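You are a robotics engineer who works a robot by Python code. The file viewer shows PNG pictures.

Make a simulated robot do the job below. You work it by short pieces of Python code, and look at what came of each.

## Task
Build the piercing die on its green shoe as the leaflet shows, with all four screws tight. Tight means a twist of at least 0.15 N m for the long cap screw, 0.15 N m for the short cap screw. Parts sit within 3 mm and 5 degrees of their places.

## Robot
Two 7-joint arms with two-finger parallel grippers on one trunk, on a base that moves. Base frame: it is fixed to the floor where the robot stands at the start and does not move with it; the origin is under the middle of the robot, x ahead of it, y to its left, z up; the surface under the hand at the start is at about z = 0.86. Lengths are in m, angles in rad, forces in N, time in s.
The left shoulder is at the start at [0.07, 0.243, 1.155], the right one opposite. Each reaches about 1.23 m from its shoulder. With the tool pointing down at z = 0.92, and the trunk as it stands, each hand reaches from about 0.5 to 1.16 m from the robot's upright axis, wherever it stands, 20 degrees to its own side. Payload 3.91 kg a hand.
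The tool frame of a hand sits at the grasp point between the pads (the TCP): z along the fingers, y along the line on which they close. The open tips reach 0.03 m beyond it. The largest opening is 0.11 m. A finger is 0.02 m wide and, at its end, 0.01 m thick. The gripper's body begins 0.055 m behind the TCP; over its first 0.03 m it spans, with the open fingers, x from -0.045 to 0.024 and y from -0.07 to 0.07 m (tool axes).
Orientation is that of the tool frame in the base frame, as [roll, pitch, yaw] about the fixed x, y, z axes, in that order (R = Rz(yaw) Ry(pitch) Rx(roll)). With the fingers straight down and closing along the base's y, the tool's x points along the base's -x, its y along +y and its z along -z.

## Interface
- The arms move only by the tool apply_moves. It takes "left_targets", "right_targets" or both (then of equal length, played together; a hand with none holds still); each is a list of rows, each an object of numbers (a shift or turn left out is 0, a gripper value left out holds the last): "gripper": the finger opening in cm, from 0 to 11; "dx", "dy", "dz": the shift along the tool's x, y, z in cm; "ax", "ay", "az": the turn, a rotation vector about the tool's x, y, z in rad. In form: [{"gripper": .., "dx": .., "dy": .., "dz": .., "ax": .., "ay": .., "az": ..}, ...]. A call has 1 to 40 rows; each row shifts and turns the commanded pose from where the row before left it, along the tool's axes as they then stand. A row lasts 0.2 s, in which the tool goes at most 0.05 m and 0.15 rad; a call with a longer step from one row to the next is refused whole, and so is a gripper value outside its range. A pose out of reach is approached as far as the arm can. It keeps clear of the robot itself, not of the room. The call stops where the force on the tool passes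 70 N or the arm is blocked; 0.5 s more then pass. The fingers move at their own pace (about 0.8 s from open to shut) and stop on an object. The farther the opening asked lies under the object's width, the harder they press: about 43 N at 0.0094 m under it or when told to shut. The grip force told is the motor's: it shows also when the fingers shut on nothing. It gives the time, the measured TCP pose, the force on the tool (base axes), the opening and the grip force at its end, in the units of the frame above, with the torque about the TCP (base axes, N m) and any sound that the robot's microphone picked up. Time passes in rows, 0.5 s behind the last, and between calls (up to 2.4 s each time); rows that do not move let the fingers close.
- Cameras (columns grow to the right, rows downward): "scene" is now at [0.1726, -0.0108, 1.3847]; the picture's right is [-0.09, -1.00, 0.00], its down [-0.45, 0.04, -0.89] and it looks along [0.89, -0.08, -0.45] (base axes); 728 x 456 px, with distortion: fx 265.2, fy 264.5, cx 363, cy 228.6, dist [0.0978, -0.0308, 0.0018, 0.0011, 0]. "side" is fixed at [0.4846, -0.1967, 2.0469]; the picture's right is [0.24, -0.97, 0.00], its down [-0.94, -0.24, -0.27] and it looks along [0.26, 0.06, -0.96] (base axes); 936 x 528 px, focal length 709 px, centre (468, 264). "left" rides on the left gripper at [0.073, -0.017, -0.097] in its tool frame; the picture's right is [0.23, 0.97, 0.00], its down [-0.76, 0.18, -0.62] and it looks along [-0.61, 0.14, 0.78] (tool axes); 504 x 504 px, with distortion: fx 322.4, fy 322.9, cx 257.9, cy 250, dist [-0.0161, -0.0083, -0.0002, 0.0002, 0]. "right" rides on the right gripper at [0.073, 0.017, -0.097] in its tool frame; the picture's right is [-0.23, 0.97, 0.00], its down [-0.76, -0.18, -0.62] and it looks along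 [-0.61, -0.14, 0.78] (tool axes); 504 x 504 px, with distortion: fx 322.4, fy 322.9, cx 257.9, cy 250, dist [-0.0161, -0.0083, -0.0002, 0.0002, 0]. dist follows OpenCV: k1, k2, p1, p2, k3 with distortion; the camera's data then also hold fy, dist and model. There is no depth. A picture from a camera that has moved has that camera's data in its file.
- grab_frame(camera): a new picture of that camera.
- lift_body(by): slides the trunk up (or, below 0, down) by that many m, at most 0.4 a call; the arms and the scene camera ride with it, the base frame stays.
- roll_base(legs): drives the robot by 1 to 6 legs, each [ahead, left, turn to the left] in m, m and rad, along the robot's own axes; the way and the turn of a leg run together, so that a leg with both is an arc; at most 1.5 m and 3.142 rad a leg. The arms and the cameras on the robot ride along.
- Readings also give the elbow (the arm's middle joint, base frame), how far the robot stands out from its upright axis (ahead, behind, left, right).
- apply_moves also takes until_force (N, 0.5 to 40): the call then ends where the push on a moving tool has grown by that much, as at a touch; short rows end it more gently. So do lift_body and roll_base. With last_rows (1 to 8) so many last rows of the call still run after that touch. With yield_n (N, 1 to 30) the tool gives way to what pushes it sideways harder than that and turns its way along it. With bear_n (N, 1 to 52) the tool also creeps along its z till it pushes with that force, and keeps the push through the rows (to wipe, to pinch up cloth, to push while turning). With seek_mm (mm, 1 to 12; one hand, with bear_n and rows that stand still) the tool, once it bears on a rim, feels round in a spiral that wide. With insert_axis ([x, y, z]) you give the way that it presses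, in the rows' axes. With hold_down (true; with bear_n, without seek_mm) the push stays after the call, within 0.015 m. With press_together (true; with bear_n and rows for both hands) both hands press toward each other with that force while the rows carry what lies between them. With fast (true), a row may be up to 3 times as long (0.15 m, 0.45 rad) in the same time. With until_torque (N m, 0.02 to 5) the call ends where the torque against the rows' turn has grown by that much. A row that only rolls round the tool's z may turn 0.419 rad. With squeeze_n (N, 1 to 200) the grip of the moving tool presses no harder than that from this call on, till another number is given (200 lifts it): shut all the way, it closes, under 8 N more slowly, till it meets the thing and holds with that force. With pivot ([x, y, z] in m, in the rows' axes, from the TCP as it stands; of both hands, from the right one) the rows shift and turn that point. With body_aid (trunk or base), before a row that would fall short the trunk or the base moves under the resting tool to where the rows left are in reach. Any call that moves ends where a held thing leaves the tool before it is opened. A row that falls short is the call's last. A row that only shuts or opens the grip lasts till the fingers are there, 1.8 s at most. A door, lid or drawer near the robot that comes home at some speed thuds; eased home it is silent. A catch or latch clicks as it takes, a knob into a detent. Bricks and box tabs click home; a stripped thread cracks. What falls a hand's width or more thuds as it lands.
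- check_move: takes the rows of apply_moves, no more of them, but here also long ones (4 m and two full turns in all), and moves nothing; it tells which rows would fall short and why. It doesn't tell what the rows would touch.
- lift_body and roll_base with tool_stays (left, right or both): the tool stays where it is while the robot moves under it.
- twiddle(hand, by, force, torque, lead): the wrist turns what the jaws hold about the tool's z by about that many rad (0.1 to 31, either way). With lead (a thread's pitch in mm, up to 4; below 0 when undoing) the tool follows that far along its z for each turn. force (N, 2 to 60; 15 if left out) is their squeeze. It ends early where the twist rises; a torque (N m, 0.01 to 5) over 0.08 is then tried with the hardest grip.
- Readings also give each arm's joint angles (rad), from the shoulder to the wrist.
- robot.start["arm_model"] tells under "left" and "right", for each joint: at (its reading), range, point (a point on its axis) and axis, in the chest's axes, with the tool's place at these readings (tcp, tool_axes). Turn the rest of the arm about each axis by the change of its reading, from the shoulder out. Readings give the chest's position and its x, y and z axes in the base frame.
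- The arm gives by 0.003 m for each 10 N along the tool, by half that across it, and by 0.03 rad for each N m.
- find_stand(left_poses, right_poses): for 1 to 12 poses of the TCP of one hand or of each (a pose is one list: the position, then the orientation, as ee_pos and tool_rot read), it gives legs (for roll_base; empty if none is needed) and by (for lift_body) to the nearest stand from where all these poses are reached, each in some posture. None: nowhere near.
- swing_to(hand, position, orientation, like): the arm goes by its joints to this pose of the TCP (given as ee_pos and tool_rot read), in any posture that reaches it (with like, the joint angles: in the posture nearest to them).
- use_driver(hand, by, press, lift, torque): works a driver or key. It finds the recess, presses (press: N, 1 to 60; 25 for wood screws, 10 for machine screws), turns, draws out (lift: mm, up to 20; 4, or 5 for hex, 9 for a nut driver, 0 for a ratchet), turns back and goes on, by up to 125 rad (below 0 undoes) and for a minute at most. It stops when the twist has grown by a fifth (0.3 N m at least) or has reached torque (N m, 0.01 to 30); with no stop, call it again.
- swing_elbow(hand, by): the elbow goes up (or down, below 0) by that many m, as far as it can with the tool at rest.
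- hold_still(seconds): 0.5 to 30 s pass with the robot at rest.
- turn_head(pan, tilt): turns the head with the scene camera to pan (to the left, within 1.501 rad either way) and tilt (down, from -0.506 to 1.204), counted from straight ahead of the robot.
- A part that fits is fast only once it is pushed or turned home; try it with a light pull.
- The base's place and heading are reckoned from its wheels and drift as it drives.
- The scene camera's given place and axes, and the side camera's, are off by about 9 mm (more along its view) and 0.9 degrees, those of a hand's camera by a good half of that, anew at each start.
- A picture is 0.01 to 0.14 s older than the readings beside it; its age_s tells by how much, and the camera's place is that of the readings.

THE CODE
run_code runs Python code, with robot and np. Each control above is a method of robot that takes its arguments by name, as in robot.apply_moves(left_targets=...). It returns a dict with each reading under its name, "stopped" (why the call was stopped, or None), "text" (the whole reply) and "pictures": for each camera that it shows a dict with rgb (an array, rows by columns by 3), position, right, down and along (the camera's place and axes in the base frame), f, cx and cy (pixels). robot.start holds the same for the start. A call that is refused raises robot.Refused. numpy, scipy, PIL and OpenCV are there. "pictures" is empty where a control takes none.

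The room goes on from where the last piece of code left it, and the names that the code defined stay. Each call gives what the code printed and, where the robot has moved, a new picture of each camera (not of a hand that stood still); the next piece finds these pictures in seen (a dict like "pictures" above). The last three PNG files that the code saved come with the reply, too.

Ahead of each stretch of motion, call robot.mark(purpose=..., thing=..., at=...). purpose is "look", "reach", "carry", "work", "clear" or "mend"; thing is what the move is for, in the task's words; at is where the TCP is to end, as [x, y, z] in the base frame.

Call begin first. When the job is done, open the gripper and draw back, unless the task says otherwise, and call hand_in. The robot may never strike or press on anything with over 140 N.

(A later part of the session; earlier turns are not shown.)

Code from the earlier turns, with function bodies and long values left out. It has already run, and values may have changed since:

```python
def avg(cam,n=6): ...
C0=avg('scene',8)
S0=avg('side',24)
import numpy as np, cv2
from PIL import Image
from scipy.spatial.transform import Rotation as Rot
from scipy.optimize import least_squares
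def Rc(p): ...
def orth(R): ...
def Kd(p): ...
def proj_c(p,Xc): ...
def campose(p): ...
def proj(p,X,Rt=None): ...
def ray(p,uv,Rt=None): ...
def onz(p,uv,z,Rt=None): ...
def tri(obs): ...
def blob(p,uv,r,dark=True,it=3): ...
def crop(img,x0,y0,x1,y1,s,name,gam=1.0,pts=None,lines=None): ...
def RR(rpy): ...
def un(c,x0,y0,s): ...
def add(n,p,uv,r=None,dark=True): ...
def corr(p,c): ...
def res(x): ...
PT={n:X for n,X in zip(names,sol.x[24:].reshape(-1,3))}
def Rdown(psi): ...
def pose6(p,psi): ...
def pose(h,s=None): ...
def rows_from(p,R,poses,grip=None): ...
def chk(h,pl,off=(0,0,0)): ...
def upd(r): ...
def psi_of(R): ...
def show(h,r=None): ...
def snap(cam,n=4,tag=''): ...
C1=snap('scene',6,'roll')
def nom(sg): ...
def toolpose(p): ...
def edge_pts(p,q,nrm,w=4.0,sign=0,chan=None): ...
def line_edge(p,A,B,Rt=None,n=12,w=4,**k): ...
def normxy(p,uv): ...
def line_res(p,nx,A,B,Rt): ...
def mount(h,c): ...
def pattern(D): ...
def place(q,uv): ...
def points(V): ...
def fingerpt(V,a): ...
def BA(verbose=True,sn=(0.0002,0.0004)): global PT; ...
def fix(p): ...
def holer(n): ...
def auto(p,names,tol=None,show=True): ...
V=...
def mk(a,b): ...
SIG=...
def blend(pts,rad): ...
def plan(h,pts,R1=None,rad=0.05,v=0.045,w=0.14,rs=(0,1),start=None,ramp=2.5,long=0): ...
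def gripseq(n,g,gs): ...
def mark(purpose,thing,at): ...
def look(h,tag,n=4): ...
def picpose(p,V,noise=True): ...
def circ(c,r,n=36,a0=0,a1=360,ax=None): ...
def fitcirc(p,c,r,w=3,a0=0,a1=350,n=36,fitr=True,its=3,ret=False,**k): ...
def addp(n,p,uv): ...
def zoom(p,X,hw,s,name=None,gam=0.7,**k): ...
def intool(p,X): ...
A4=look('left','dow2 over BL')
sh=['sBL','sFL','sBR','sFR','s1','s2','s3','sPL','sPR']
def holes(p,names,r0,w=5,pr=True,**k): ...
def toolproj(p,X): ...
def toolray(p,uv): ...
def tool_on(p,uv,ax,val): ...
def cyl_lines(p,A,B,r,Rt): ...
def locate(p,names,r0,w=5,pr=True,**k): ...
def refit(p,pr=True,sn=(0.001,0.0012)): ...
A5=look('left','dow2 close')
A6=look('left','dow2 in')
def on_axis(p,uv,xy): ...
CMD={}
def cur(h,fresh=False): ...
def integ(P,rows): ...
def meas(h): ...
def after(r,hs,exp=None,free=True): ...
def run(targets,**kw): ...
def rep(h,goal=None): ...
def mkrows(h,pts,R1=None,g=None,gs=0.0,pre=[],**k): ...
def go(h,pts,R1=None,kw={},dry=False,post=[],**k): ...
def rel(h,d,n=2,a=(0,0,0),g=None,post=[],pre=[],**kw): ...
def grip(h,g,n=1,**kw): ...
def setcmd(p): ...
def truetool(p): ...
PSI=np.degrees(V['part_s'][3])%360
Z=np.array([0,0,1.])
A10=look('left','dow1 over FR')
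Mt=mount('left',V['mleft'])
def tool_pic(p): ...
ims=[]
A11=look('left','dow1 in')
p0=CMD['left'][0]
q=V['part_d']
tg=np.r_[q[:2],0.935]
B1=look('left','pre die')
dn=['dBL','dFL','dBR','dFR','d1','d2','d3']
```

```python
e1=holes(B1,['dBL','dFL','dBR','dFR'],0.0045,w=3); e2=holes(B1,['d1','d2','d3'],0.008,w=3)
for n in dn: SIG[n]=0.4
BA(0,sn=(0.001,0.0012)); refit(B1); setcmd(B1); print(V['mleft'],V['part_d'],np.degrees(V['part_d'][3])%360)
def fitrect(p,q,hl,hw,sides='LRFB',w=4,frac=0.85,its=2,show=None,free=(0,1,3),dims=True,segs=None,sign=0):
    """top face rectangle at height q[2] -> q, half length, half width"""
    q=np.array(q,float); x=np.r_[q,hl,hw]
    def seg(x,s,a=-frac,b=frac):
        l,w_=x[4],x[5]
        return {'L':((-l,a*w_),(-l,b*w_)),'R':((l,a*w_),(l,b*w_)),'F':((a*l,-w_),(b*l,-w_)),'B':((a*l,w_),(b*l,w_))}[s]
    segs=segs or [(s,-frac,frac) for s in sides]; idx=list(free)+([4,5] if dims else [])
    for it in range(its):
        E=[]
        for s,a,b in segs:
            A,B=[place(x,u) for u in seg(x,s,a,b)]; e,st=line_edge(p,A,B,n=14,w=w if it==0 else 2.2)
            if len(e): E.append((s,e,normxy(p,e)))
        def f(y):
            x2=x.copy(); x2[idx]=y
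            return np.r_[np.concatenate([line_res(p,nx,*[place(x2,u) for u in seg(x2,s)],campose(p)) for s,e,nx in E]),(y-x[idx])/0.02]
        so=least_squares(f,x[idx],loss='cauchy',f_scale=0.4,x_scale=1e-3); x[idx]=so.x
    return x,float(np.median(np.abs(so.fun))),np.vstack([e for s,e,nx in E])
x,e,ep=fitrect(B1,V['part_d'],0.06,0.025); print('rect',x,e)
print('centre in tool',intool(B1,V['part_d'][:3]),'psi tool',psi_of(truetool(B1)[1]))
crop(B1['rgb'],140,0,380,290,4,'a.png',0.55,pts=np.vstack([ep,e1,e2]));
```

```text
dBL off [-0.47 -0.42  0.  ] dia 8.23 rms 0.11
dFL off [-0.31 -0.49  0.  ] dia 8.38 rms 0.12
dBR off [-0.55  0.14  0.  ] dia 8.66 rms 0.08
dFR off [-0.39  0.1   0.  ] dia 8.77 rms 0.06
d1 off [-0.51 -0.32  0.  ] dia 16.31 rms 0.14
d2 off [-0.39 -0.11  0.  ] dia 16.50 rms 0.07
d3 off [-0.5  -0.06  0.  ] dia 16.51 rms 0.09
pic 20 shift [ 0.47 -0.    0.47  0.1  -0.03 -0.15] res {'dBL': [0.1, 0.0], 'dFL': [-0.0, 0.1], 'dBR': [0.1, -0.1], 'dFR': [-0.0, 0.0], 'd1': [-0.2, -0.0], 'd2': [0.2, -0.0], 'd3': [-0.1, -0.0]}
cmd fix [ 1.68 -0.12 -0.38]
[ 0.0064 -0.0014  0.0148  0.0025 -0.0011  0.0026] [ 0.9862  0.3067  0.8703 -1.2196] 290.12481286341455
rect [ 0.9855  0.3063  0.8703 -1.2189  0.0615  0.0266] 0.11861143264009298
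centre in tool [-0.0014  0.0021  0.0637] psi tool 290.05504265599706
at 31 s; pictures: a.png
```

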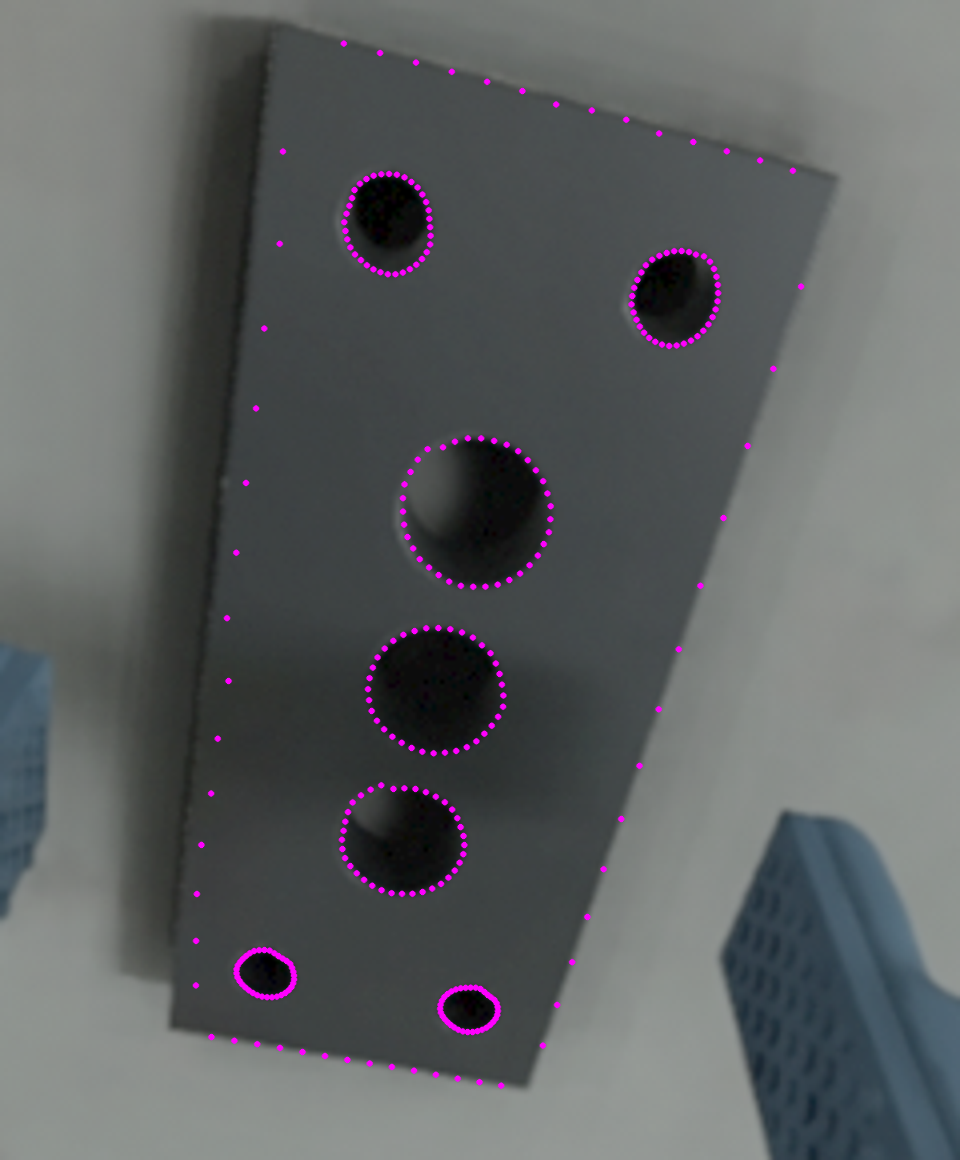

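```python
def down_to(h,d,g=None,v=0.02,dpsi=0,**kw):
    """d in tool axes; the side shift is done in the first part of the way"""
    p0,R0=cur(h); e=p0+R0@np.array(d); m=p0+R0@np.array([d[0],d[1],d[2]*0.5])
    R1=R0@Rot.from_rotvec([0,0,-np.radians(dpsi)]).as_matrix()
    return go(h,[m,e],R1,rad=abs(d[2])*0.3,v=v,ramp=2,rs=(0,0.7),post=([{'dz':0},{'gripper':g}] if g is not None else []),kw=kw)
d=intool(B1,V['part_d'][:3])
mark('reach','die plate',V['part_d'][:3]+0.021*Z)
down_to('left',[d[0],d[1],d[2]-0.021],g=0)
B2=look('left','held die')
p0=CMD['left'][0]; tg=np.r_[V['part_s'][:2],0.962]
mark('carry','die plate',tg)
go('left',[np.r_[p0[:2],0.975],[0.76,0.21,0.995],np.r_[tg[:2],0.99],tg],PSI,rad=[0.05,0.12,0.03],v=0.045,ramp=3)
B3=look('left','die over shoe',6)
crop(B3['rgb'],100,0,440,360,4,'a.png',0.55,pts=proj(B3,np.array([PT[n] for n in sh])));
crop(B2['rgb'],100,0,440,360,3,'b.png',0.55);
```

```text
>> left_mean force: [-0.18, 0.27, 1.13] | right_mean force: [0.1, 0.21, 0.01]
left t=32.9 p=[984.3 305.8 893.3] psi=290.01 tilt=[ 0.3 -0.7] err=[-2. -1.  2.] F=[0.5, 0.1, 1.3] M=[0.24, 0.22, -0.07] w=0.0558 g=42.9 q=[1.52, 0.86, -1.62, 1.64, -1.61, 1.48, -0.44]
left t=37.1 p=[ 702.  -155.5  961.5] psi=280.11 tilt=[-1.7 -1.9] err=[-0.1  1.7 -0.5] F=[-0.5, 0.4, -6.3] M=[-0.02, 0.02, -0.03] w=0.0558 g=42.9 q=[1.61, 0.26, -1.6, 2.02, -1.56, 1.53, 0.36]
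at 37 s; pictures: scene, left, side, a.png, b.png
```

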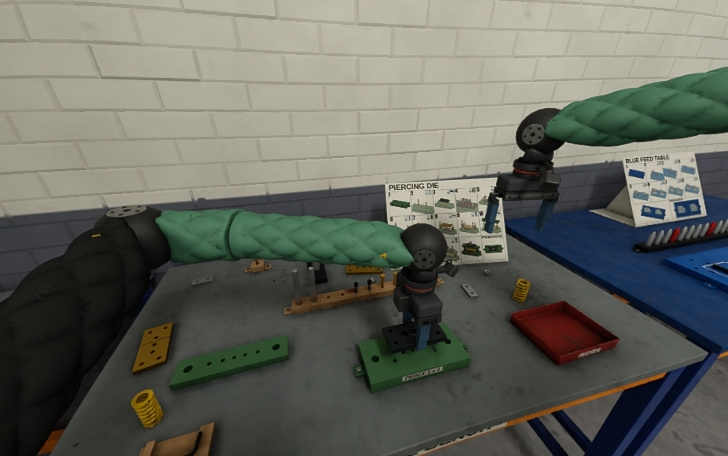

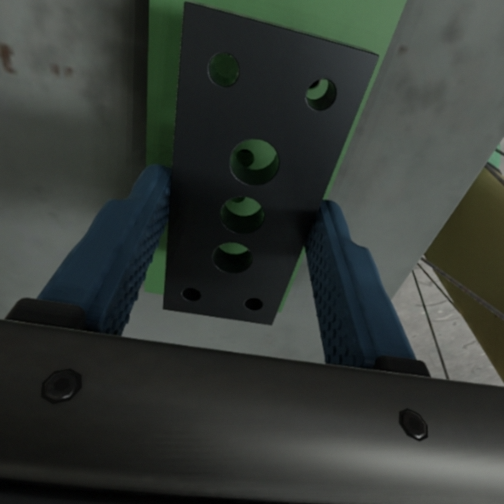

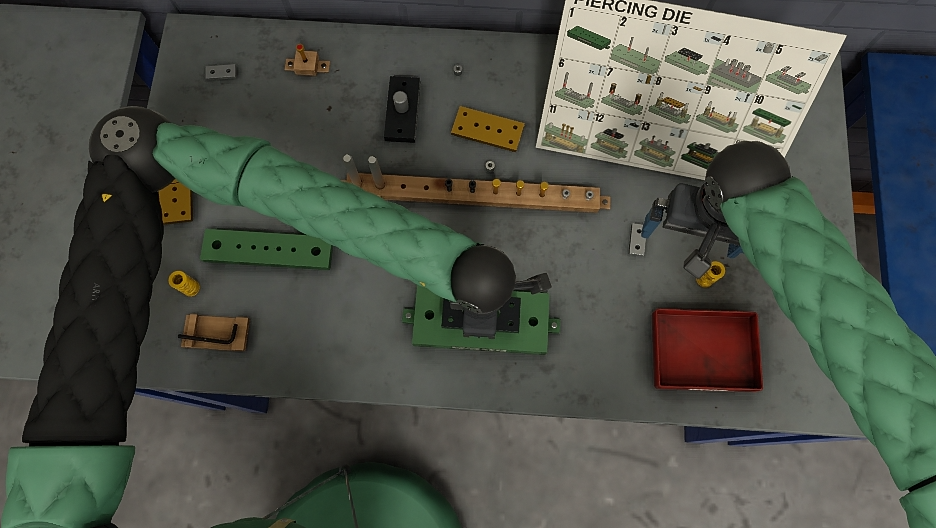

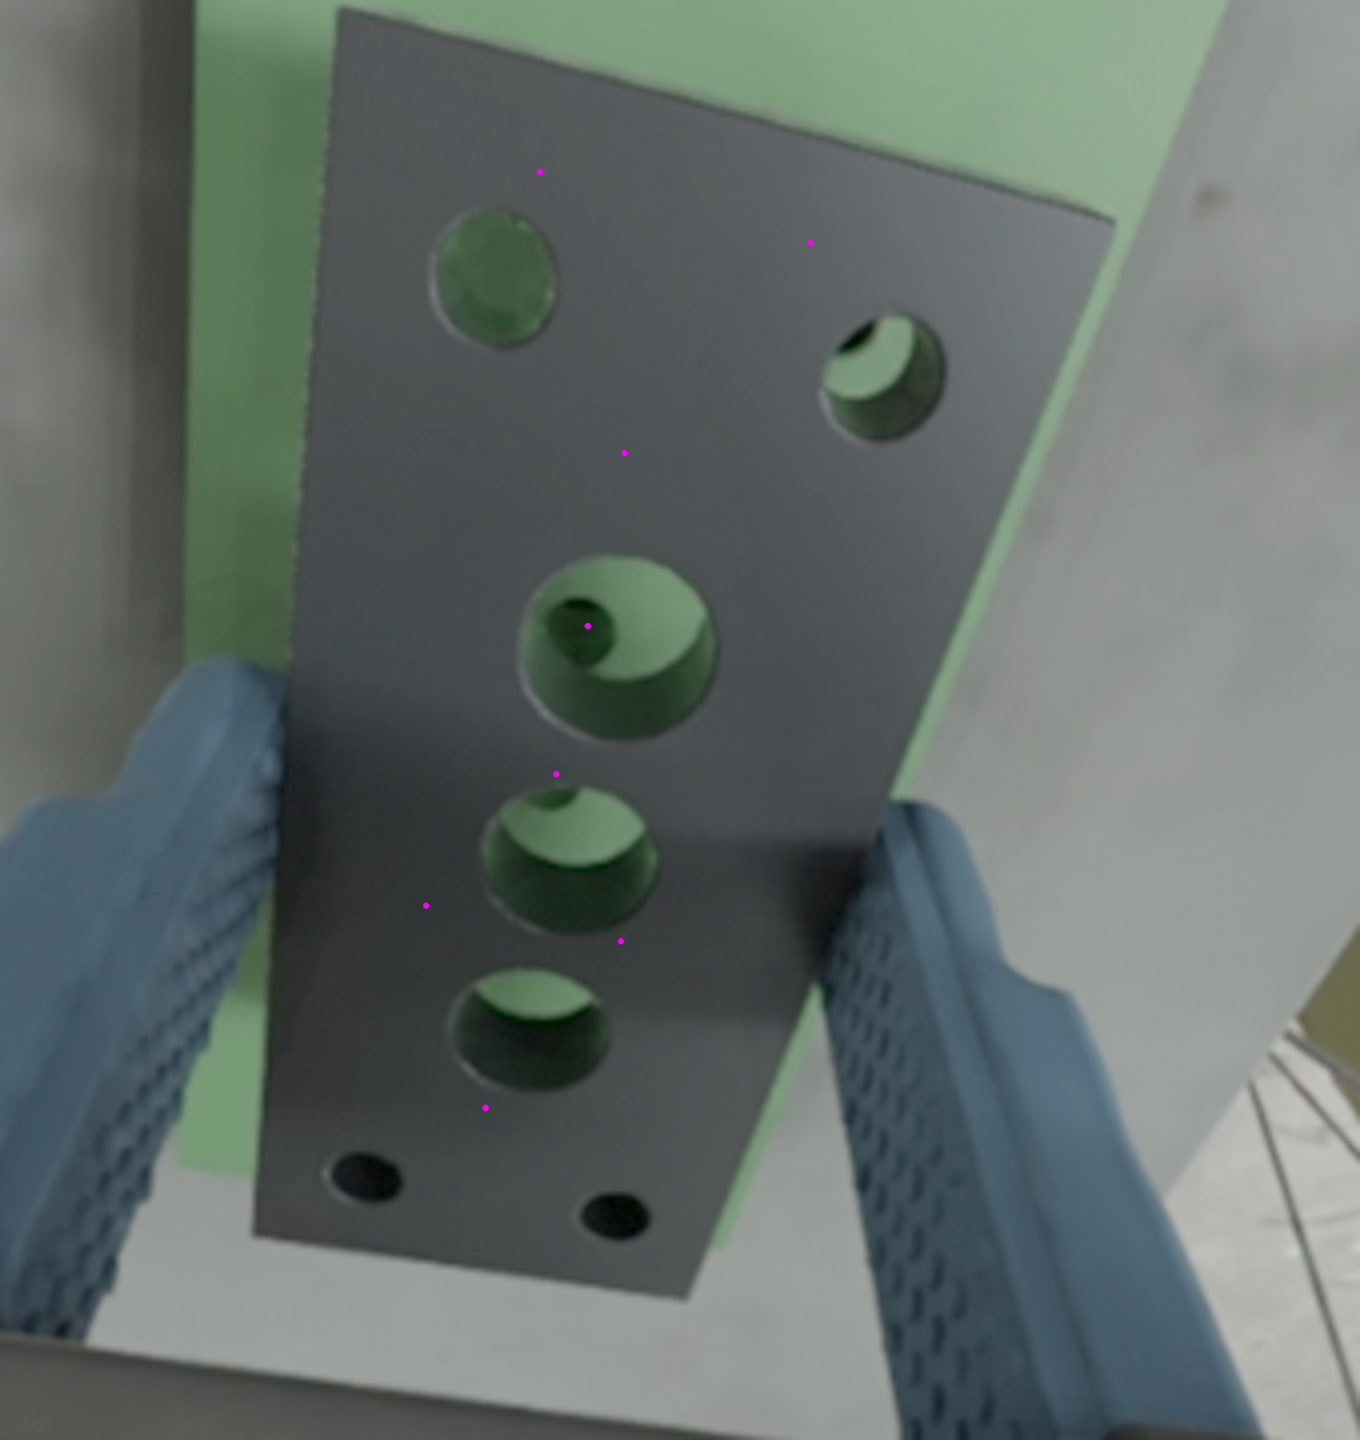

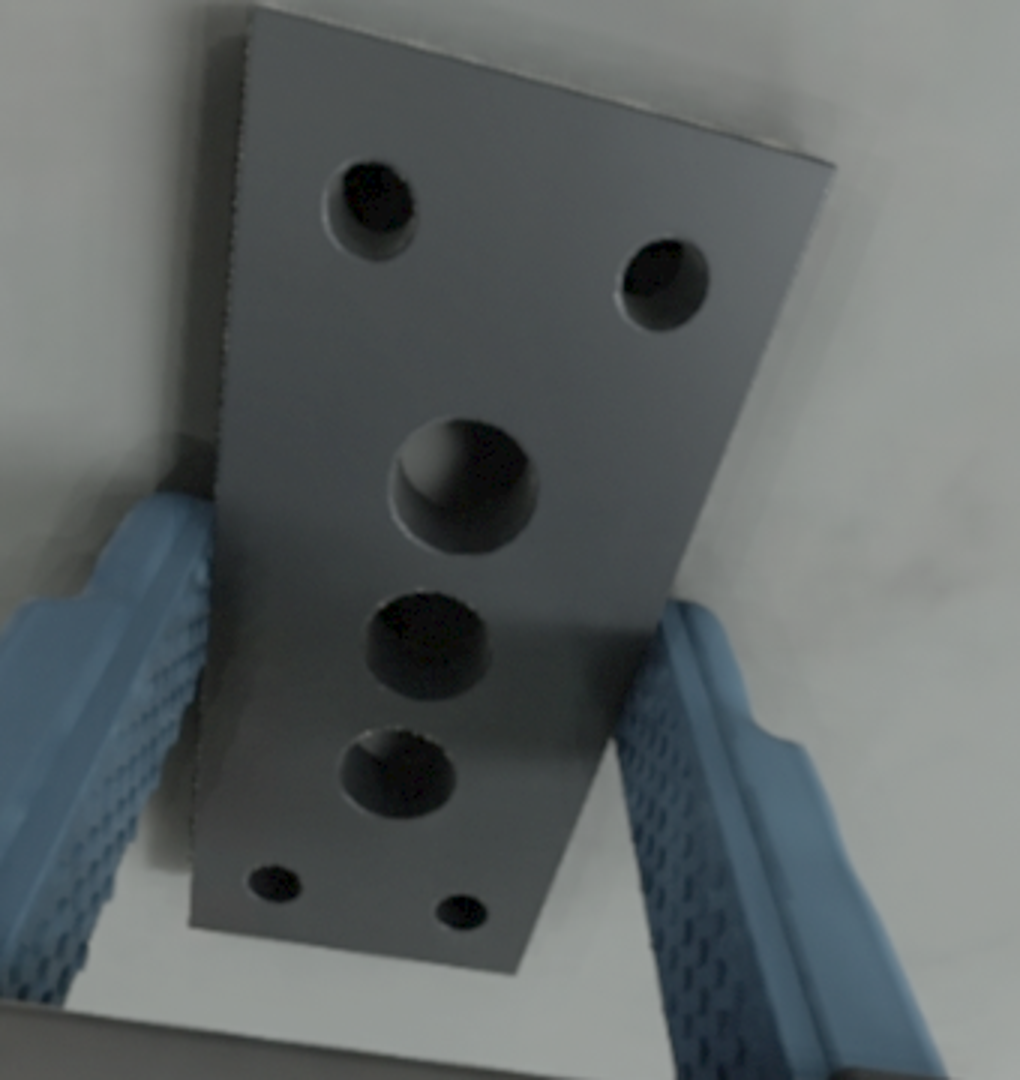

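```python
lib8=r'''
def L_(a,b,n=12,sign=0,wt=1.0):
    a=np.array(a,float);b=np.array(b,float); t=np.linspace(0,1,n)[:,None]; return dict(X=a+t*(b-a),T=np.tile((b-a)/np.linalg.norm(b-a),(n,1)),sign=sign,wt=wt)
def C_(c,r,a0=0,a1=345,n=24,sign=0,wt=1.0):
    t=np.radians(np.linspace(a0,a1,n)); return dict(X=np.array(c,float)+r*np.c_[np.cos(t),np.sin(t),0*t],T=np.c_[-np.sin(t),np.cos(t),0*t],sign=sign,wt=wt)
def rect_(hl,hw,z=0,sides='LRFB',f=0.92,n=16):
    S={'F':((-hl*f,-hw,z),(hl*f,-hw,z)),'R':((hl,-hw*f,z),(hl,hw*f,z)),'B':((hl*f,hw,z),(-hl*f,hw,z)),'L':((-hl,hw*f,z),(-hl,-hw*f,z))}
    return [L_(*S[s],n=n if s in'LR' else int(n*hl/hw*0.8)) for s in sides]
def box_(x0,x1,y0,y1,z0,z1): return np.array([[x,y,z] for x in(x0,x1) for y in(y0,y1) for z in(z0,z1)],float)
def handmask(p,extra=[],grow=4):
    """pixels hidden by the hand and by the hulls in extra (tool axes)"""
    m=np.zeros(p['rgb'].shape[:2],np.uint8); w=p['w']/2+0.0005
    hull=[]
    for s in(1,-1):
        hull+=[box_(-.0102,.0102,s*(w-.0005),s*(w+.011),0.005,.0302),np.vstack([box_(-.0102,.0102,s*(w-.0005),s*(w+.0165),0.007,0.007),box_(-.012,.012,s*(w-.0005),s*(w+.025),-0.045,-0.045)])]
    for H in hull+list(extra):
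        q=toolproj(p,H); cv2.fillConvexPoly(m,cv2.convexHull(np.round(q).astype(np.int32)),1)
    poly=[(0,318),(150,332),(504,380),(504,504),(0,504)] if p['cam']=='left' else [(0,360),(40,345),(504,275),(504,504),(0,504)]
    cv2.fillPoly(m,[np.array(poly,np.int32)],1)
    return cv2.dilate(m,np.ones((2*grow+1,2*grow+1),np.uint8))>0
def T6(T,x): return T[0]+x[:3],Rot.from_rotvec(x[3:]).as_matrix()@T[1]
def fitmodel(p,model,T,sig,mask=None,ws=(5,3,2),minst=1.5,pxs=0.5,dims=None):
    """T=(t,R) of the model in TOOL axes; sig: 6 priors -> T, edge points, report"""
    x=np.zeros(6); sig=np.array(sig,float); X=np.vstack([m['X'] for m in model]); Tn=np.vstack([m['T'] for m in model]); gi=np.concatenate([[i]*len(m['X']) for i,m in enumerate(model)]); wt=np.concatenate([[m['wt']]*len(m['X']) for m in model])
    H,W=p['rgb'].shape[:2]; pp=dict(p,rgb=255*(p['rgb']/255.)**0.6)
    for w in ws:
        t,R=T6(T,x); q=toolproj(p,X@R.T+t); tg=toolproj(p,(X+Tn*1e-4)@R.T+t)-q; tg/=np.linalg.norm(tg,axis=1)[:,None]; nr=np.c_[-tg[:,1],tg[:,0]]
        ok=(q[:,0]>4)&(q[:,0]<W-5)&(q[:,1]>4)&(q[:,1]<H-5)&((X@R.T+t-mount(p['cam'],V['m'+p['cam']])[1])@mount(p['cam'],V['m'+p['cam']])[0][:,2]>0.02)
        if mask is not None: ok&=~mask[np.clip(q[:,1].round().astype(int),0,H-1),np.clip(q[:,0].round().astype(int),0,W-1)]
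        e,s=edge_pts(pp,q[ok],nr[ok],w); g=s>minst; idx=np.where(ok)[0][g]; e=e[g]; n_=nr[idx]
        def f(y):
            t,R=T6(T,y); return np.r_[((toolproj(p,X[idx]@R.T+t)-e)*n_).sum(1)*wt[idx]/pxs,y/sig]
        def loss(z):
            r=np.empty((3,len(z))); r[0]=np.log1p(z); r[1]=1/(1+z); r[2]=-1/(1+z)**2; r[0,-6:]=z[-6:]; r[1,-6:]=1; r[2,-6:]=0; return r
        so=least_squares(f,x,loss=loss,x_scale=sig); x=so.x
    r=so.fun[:-6]*pxs/wt[idx]
    return T6(T,x),e,[(int(i),int((gi[idx]==i).sum()),round(float(np.median(r[gi[idx]==i])),2)) for i in np.unique(gi[idx])]
FLIP=np.diag([1.,-1,-1])
def part_in_tool(p,q):
    t,R=truetool(p); return (np.array(q[:3])-t)@R,R.T@Rot.from_rotvec([0,0,q[3]]).as_matrix()
def sT(T,name=''):
    a=Rot.from_matrix(T[1]@FLIP).as_rotvec(); print(name,'t',np.round(T[0]*1000,2),'rot(mrad)',np.round(a*1000,1))
def mlines(p,model,T): return [toolproj(p,m['X']@T[1].T+T[0]) for m in model]
def cmd_from(p,T,q):
    """world tool pose from a fixed part's pose T in tool axes"""
    Rw=Rot.from_rotvec([0,0,q[3]]).as_matrix()@T[1].T; t=np.array(q[:3])-Rw@T[0]; h=p['cam']
    print('cmd fix',np.round((t-CMD[h][0])*1000,2),'tilt',np.round(Rw[:2,2]*1000,1),'psi %.2f'%psi_of(Rw)); CMD[h]=(t,CMD[h][1])
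    t0,R0=p['tool']; Rm,tm=mount(h,V['m'+h]); V['n%d'%p['id']]=np.zeros(6); Rc0,tc0=picpose(p,V)
    V['n%d'%p['id']]=np.r_[t+Rw@tm-tc0,Rot.from_matrix(Rw@Rm@Rc0.T).as_rotvec()]; p['Rt']=picpose(p,V)
'''
open('lib8.py','w').write(lib8); exec(lib8)
for p,segs in ((A10,[('B',-0.8,0.9),('F',0.3,0.9),('R',-0.85,-0.3)]),(A11,[('B',-0.2,0.9),('F',0.3,0.9),('R',-0.85,-0.3)]),(A5,[('B',-0.9,0.1),('F',-0.9,0.1),('L',-0.9,-0.45)]),(A6,[('B',-0.9,0.1),('F',-0.9,0.1),('L',-0.9,-0.45)])):
    x,e,ep=fitrect(p,V['part_s'],0.112,0.05,segs=segs,free=(),w=8,its=3); print(x[4:],e)
x,e,ep=fitrect(S0,V['part_s'],0.112,0.05,sides='LRB',free=(),w=3); print(x[4:],e)
x,e,ep=fitrect(B1,V['part_d'],0.062,0.028,w=3); print('die',x,e)
```

```text
[0.112 0.05 ] 0.06766741669654033
[0.1122 0.0501] 0.08696438418756271
[0.1118 0.0501] 0.15129286833690933
[0.1116 0.0501] 0.1264706729804862
[0.1121 0.0501] 0.10339732153118021
die [ 0.9866  0.3065  0.8703 -1.2188  0.0617  0.0278] 0.08131801470566206
at 37 s; pictures: none, as the robot has not moved
```

```python
SHOE=rect_(0.112,0.05)
def plate_model(hl,hw,r4,r3,ch=0.0003):
    m=rect_(hl-ch,hw-ch)
    m+=[C_((a*.048,b*.015,0),r4,wt=0.6) for a in(1,-1) for b in(1,-1)]
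    if r3: m+=[C_((a*.022,0,0),r3,wt=0.6) for a in(1,0,-1)]
    return m
DIE=plate_model(0.062,0.028,0.0044,0.00825)
T0=(np.array([0,0,0.021]),FLIP)
for p in (B2,B3):
    Td,e1,rp=fitmodel(p,DIE,T0,[.003,.001,.003,.01,.03,.01],handmask(p)); sT(Td,'die'); print(rp)
occ=box_(-.062,.062,-.028,.028,0,-.012)@Td[1].T+Td[0]
Ts0=part_in_tool(B3,V['part_s']); sT(Ts0,'shoe prior')
Ts,e2,rp=fitmodel(B3,SHOE,Ts0,[.001,.001,.001,.0015,.0015,.0015],handmask(B3,[occ],2),ws=(4,2.5,2)); sT(Ts,'shoe'); print(rp)
crop(B3['rgb'],100,0,440,360,4,'a.png',0.55,pts=np.vstack([e1,e2]),lines=mlines(B3,[C_((0,0,0),0.00475),C_((-.022,0,0),0.00475),C_((.048,-.015,0),0.004),C_((.048,-.015,0.035),0.0035)],Ts));
```

```text
die t [ 0.07  0.11 21.11] rot(mrad) [ 8.1  9.3 -1.6]
[(0, 16, -0.02), (1, 15, -0.14), (2, 20, 0.31), (3, 20, -0.17), (4, 24, 0.76), (5, 24, -0.1), (6, 24, 0.61), (7, 24, 0.73), (8, 24, 0.17), (9, 24, 0.19), (10, 24, 0.25)]
die t [ 0.16  0.16 21.32] rot(mrad) [ 3.7  5.7 -1.2]
[(0, 16, 0.01), (1, 15, -0.21), (2, 20, 0.33), (3, 20, 0.0), (4, 24, -0.34), (5, 24, -0.44), (6, 24, 0.65), (7, 24, 0.65), (8, 24, -0.19), (9, 24, -0.29), (10, 24, -0.09)]
shoe prior t [ 1.51  0.07 76.53] rot(mrad) [ 2.  -1.6 -3.5]
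shoe t [ 0.98 -0.84 76.  ] rot(mrad) [ 2.1 -1.6 -3.1]
[(0, 2, -0.07), (2, 16, 0.02), (3, 8, -0.04)]
at 37 s; pictures: a.png
```

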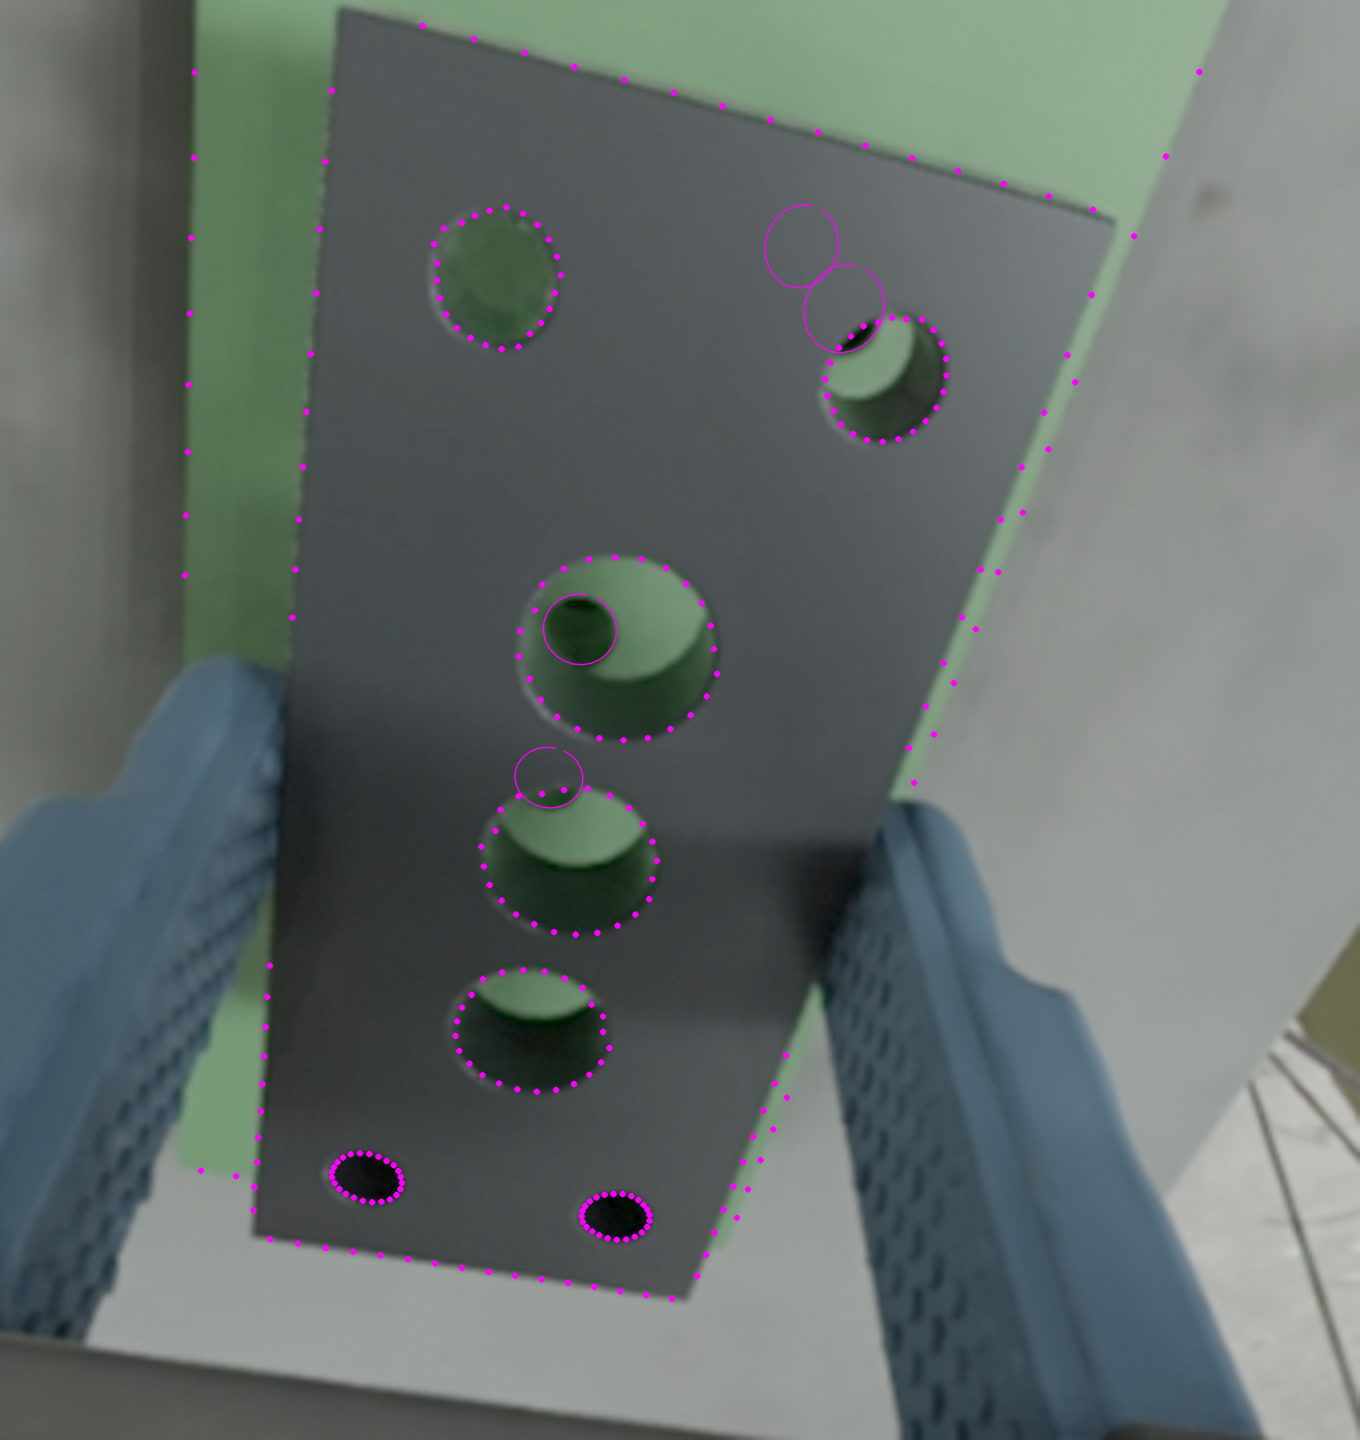

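```python
m=SHOE+[C_((0,0,0),0.00475,-60,130,12)]
Ts,e2,rp=fitmodel(B3,m,Ts0,[.001,.001,.001,.0015,.0015,.0015],handmask(B3,[occ],2)&~(np.hypot(*(np.mgrid[0:504,0:504]-np.array([158,245])[:,None,None]))<14),ws=(4,2.5,2)); sT(Ts,'shoe'); print(rp)
cmd_from(B3,Ts,V['part_s'])
def align(Tp,zp,Ts,zs,xy=(0,0)):
    a=Tp[0]+Tp[1]@[0,0,zp]; b=Ts[0]+Ts[1]@[xy[0],xy[1],zs]; rz=Rot.from_matrix(Ts[1]@Tp[1].T).as_rotvec(); print('shift',np.round((b-a)*1000,2),'turn',np.round(rz*1000,1)); return b-a,rz
d,rz=align(Td,-0.012,Ts,0.035)
mark('carry','die plate',V['part_s'][:3]+0.033*Z)
r=rel('left',[0,0,0.044],9,pre=[dict(dx=d[0]*100,dy=d[1]*100,dz=0.2,az=rz[2]),dict(dz=0.2)],until_force=12)
B4=look('left','die down',6)
Td,e1,rp=fitmodel(B4,DIE,Td,[.003,.001,.003,.01,.03,.01],handmask(B4)); sT(Td,'die')
occ=box_(-.062,.062,-.028,.028,0,-.012)@Td[1].T+Td[0]
Ts,e2,rp=fitmodel(B4,SHOE,part_in_tool(B4,V['part_s']),[.001,.001,.001,.0015,.0015,.0015],handmask(B4,[occ],2),ws=(5,2.5,2)); sT(Ts,'shoe'); print(rp)
crop(B4['rgb'],60,0,440,360,3.5,'a.png',0.55,pts=e2);
```

```text
shoe t [ 0.47 -0.82 76.06] rot(mrad) [ 2.  -1.  -3.3]
[(0, 2, 0.25), (2, 16, 0.02), (3, 8, -0.15), (4, 12, 0.11)]
cmd fix [-0.75  0.42 -0.95] tilt [-1.8 -1.3] psi 280.12
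shift [ 0.27 -0.87  7.74] turn [-1.7 -6.7 -2.1]
  >> stopped in row 11 (left hand): the force on the tool changed by as much as was asked; the commanded pose now lies on the row's line, as far along as the tool got
left t=40.0 p=[ 702.3 -156.4  920.2] psi=280.08 tilt=[-3.1 -0.8] err=[0.1 0.5 7.2] F=[0.9, -0.5, -5.0] M=[0.06, -0.01, -0.01] w=0.0558 g=42.9 q=[1.56, 0.26, -1.64, 2.01, -1.62, 1.5, 0.36]
die t [ 0.15  0.14 21.01] rot(mrad) [12.7  7.9 -1.9]
shoe t [ 0.72  0.22 35.37] rot(mrad) [ 3.2  0.3 -3.4]
[(2, 15, -0.01), (3, 8, 0.01)]
at 40 s; pictures: scene, left, side, a.png
```

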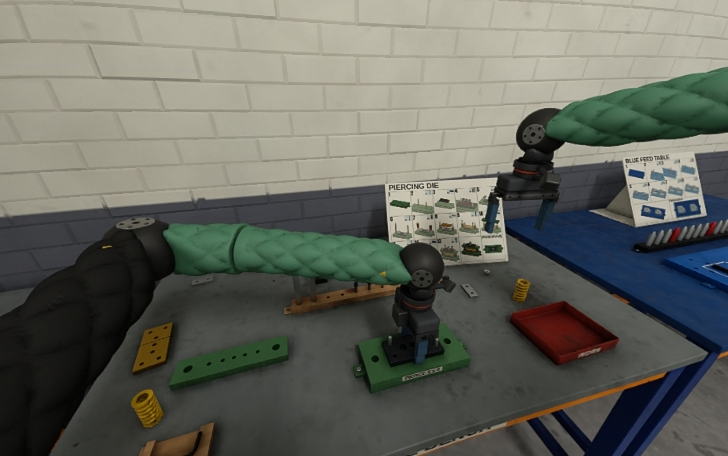

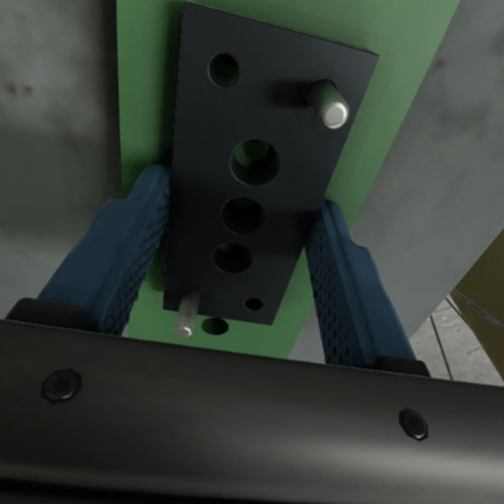

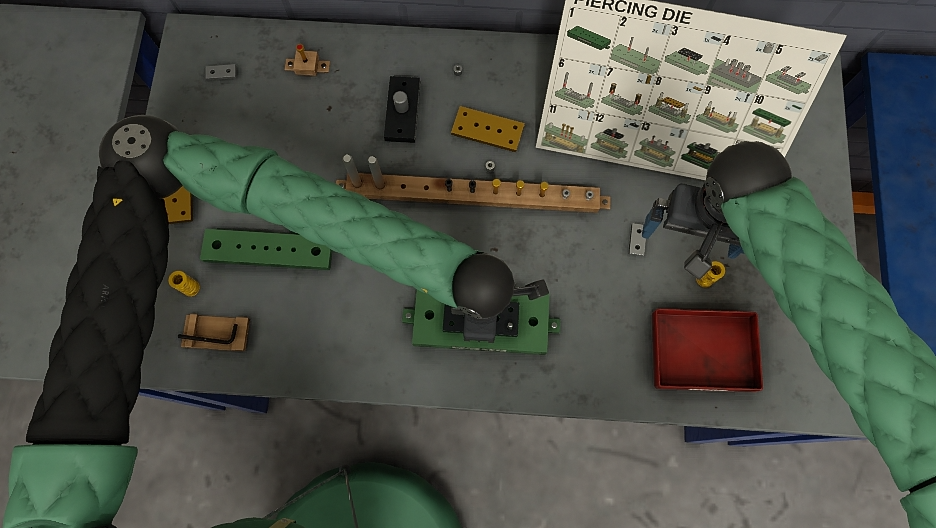

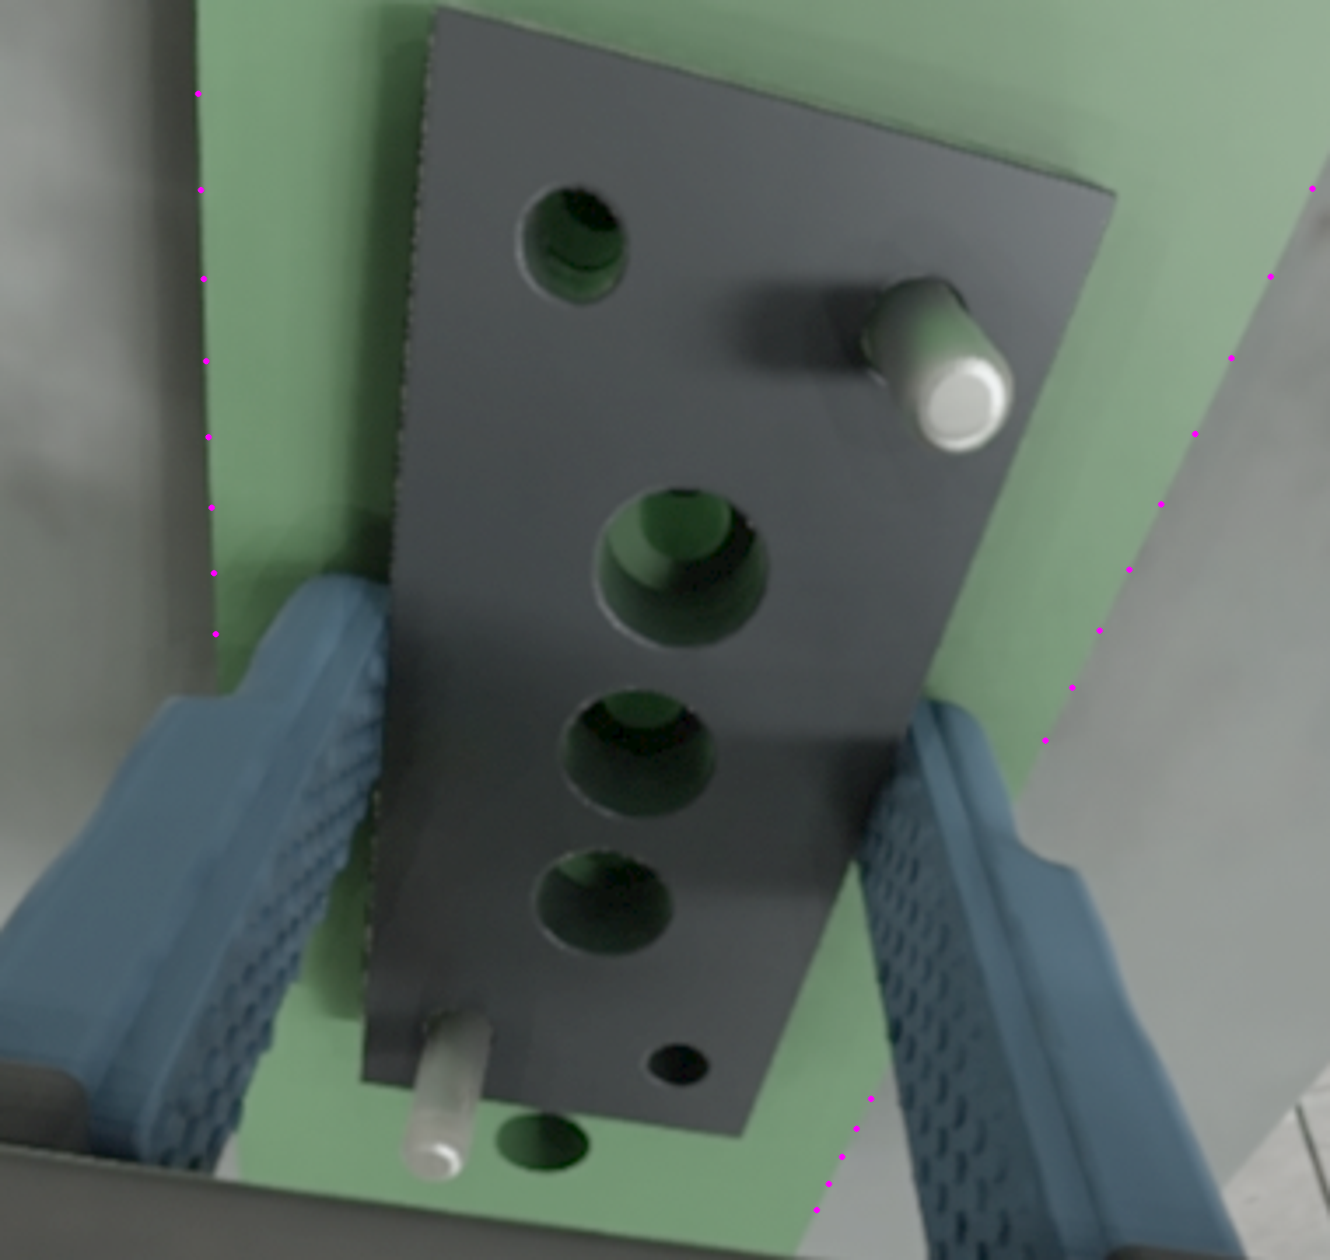

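```python
cmd_from(B4,Ts,V['part_s'])
S0['Rt']=picpose(S0,V); C1['Rt']=picpose(C1,V); C0['Rt']=picpose(C0,V)
print('leaflet foot',onz(S0,[[536.5,148],[767,191]],0.857))
print('leaflet top right',tri([(S0,(846,35.5)),(C1,(502,178))]))
def chk(h,pl):
    p,R=cur(h)
    rows=rows_from(p,R,[(np.array(q),Rdown(ps)) for q,ps in pl])
    return robot.check_move(**{h+'_targets':rows})['text']
s=V['part_s'][:3]
for ps,mid in ((100,140),(280,230)):
    print(ps,chk('right',[([0.93,-0.46,1.02],mid),([0.991,-0.483,0.94],ps),([0.991,-0.483,0.89],ps),([0.991,-0.483,0.97],ps),([0.706,-0.179,0.97],ps),([0.706,-0.179,0.92],ps),([0.706,-0.179,0.97],ps),([0.91,-0.39,0.95],ps),([0.91,-0.39,0.885],ps),([0.711,-0.204,0.97],ps),([0.869,-0.513,0.94],ps),([0.718,-0.243,1.08],ps)]))
print(chk('left',[([0.8,-0.13,1.0],280),([0.9806,-0.1046,0.89],280),([1.157,0,0.95],280),([1.157,0,0.89],280),([1.053,-0.083,0.89],268),([0.96,-0.288,0.92],280),([0.91,-0.39,0.89],275)]))
```

```text
cmd fix [0.05 0.45 0.11] tilt [-3.2 -0.3] psi 280.11
leaflet foot [[ 1.0391 -0.1789  0.857 ]
 [ 1.0577 -0.5986  0.857 ]]
leaflet top right [ 1.204  -0.5936  1.1191]
100 right hand would fall short: row 5, 6, 7, 8, 10, 11 (row 5: the arm would meet the other arm; short by 0.08 m and 0.0 rad; another posture of the arm reaches the last pose; with body_aid the robot looks for a place from which the rows are in reach)
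280 right hand would fall short: row 5, 6, 7, 8, 10 (row 5: the arm would meet the other arm; short by 0.066 m and 0.0 rad; another posture of the arm reaches the last pose; with body_aid the robot looks for a place from which the rows are in reach)
every row is in reach
at 40 s; pictures: scene, side
```

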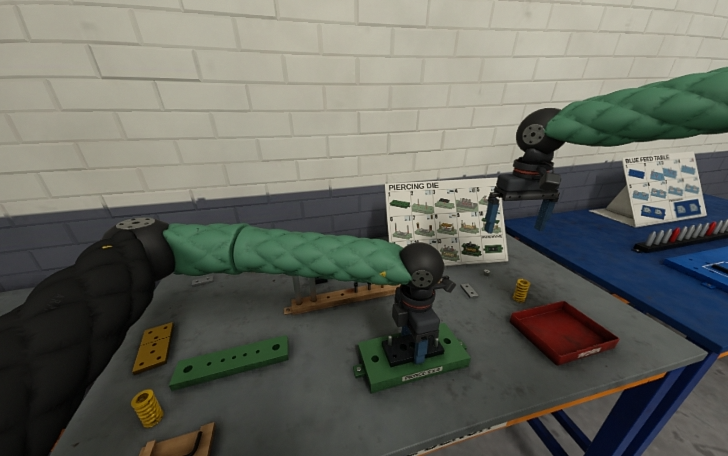

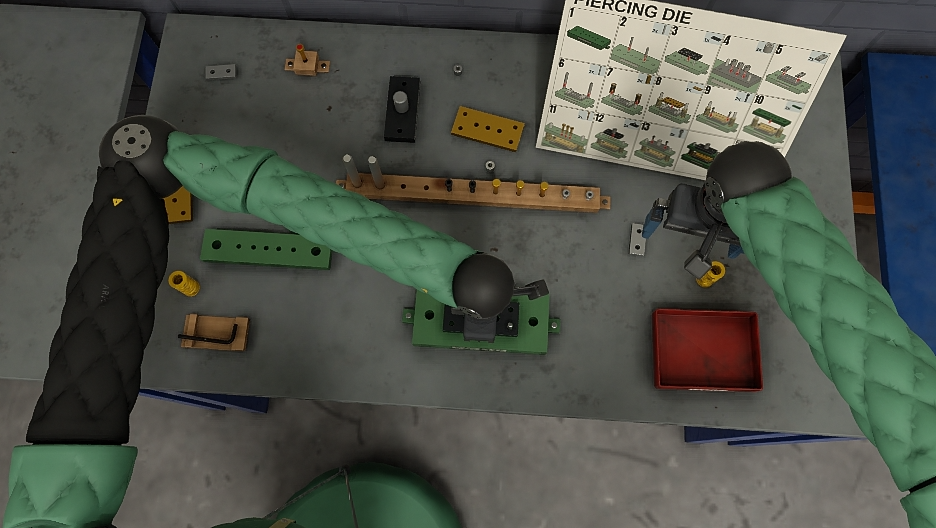

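```python
mark('clear','die plate',CMD['left'][0])
grip('left',6.8)
p0=CMD['left'][0]; tg=np.r_[PT['bM'][:2],0.925]
mark('reach','die button',tg)
go('left',[np.r_[p0[:2],0.99],np.r_[tg[:2],0.995],tg],PSI,rad=0.04,v=0.045,ramp=3,g=3.0,gs=0.35)
D1=look('left','pre bM',6)
crop(D1['rgb'],0,0,504,360,3,'a.png',0.7,pts=proj(D1,np.array([PT[n] for n in ['bM','ls1','ls2','pu1','pFL','p1','p2','p3','pFR','pBL','pBR']])));
zoom(D1,PT['bM'],35,12,'b.png');
```

```text
>> left_mean force: [0.08, -0.19, -1.32] | right_mean force: [0.15, -0.36, 0.02]
left t=40.9 p=[ 701.6 -156.8  919.6] psi=280.62 tilt=[-1.2 -0.1] err=[-0.6 -0.4 -0.7] F=[0.9, -0.4, -0.3] M=[0.0, -0.02, 0.04] w=0.0678 g=0.2 q=[1.56, 0.26, -1.64, 2.01, -1.62, 1.51, 0.37]
left t=43.8 p=[ 979.7 -106.4  927. ] psi=280.10 tilt=[-1.1  3.3] err=[-0.1 -1.7  2. ] F=[0.2, -0.5, 0.3] M=[0.0, 0.03, 0.01] w=0.0298 g=0.1 q=[1.56, 0.26, -1.61, 1.44, -1.58, 1.52, -0.21]
b.png origin 207 143 scale 12
at 44 s; pictures: scene, left, side, a.png, b.png
```

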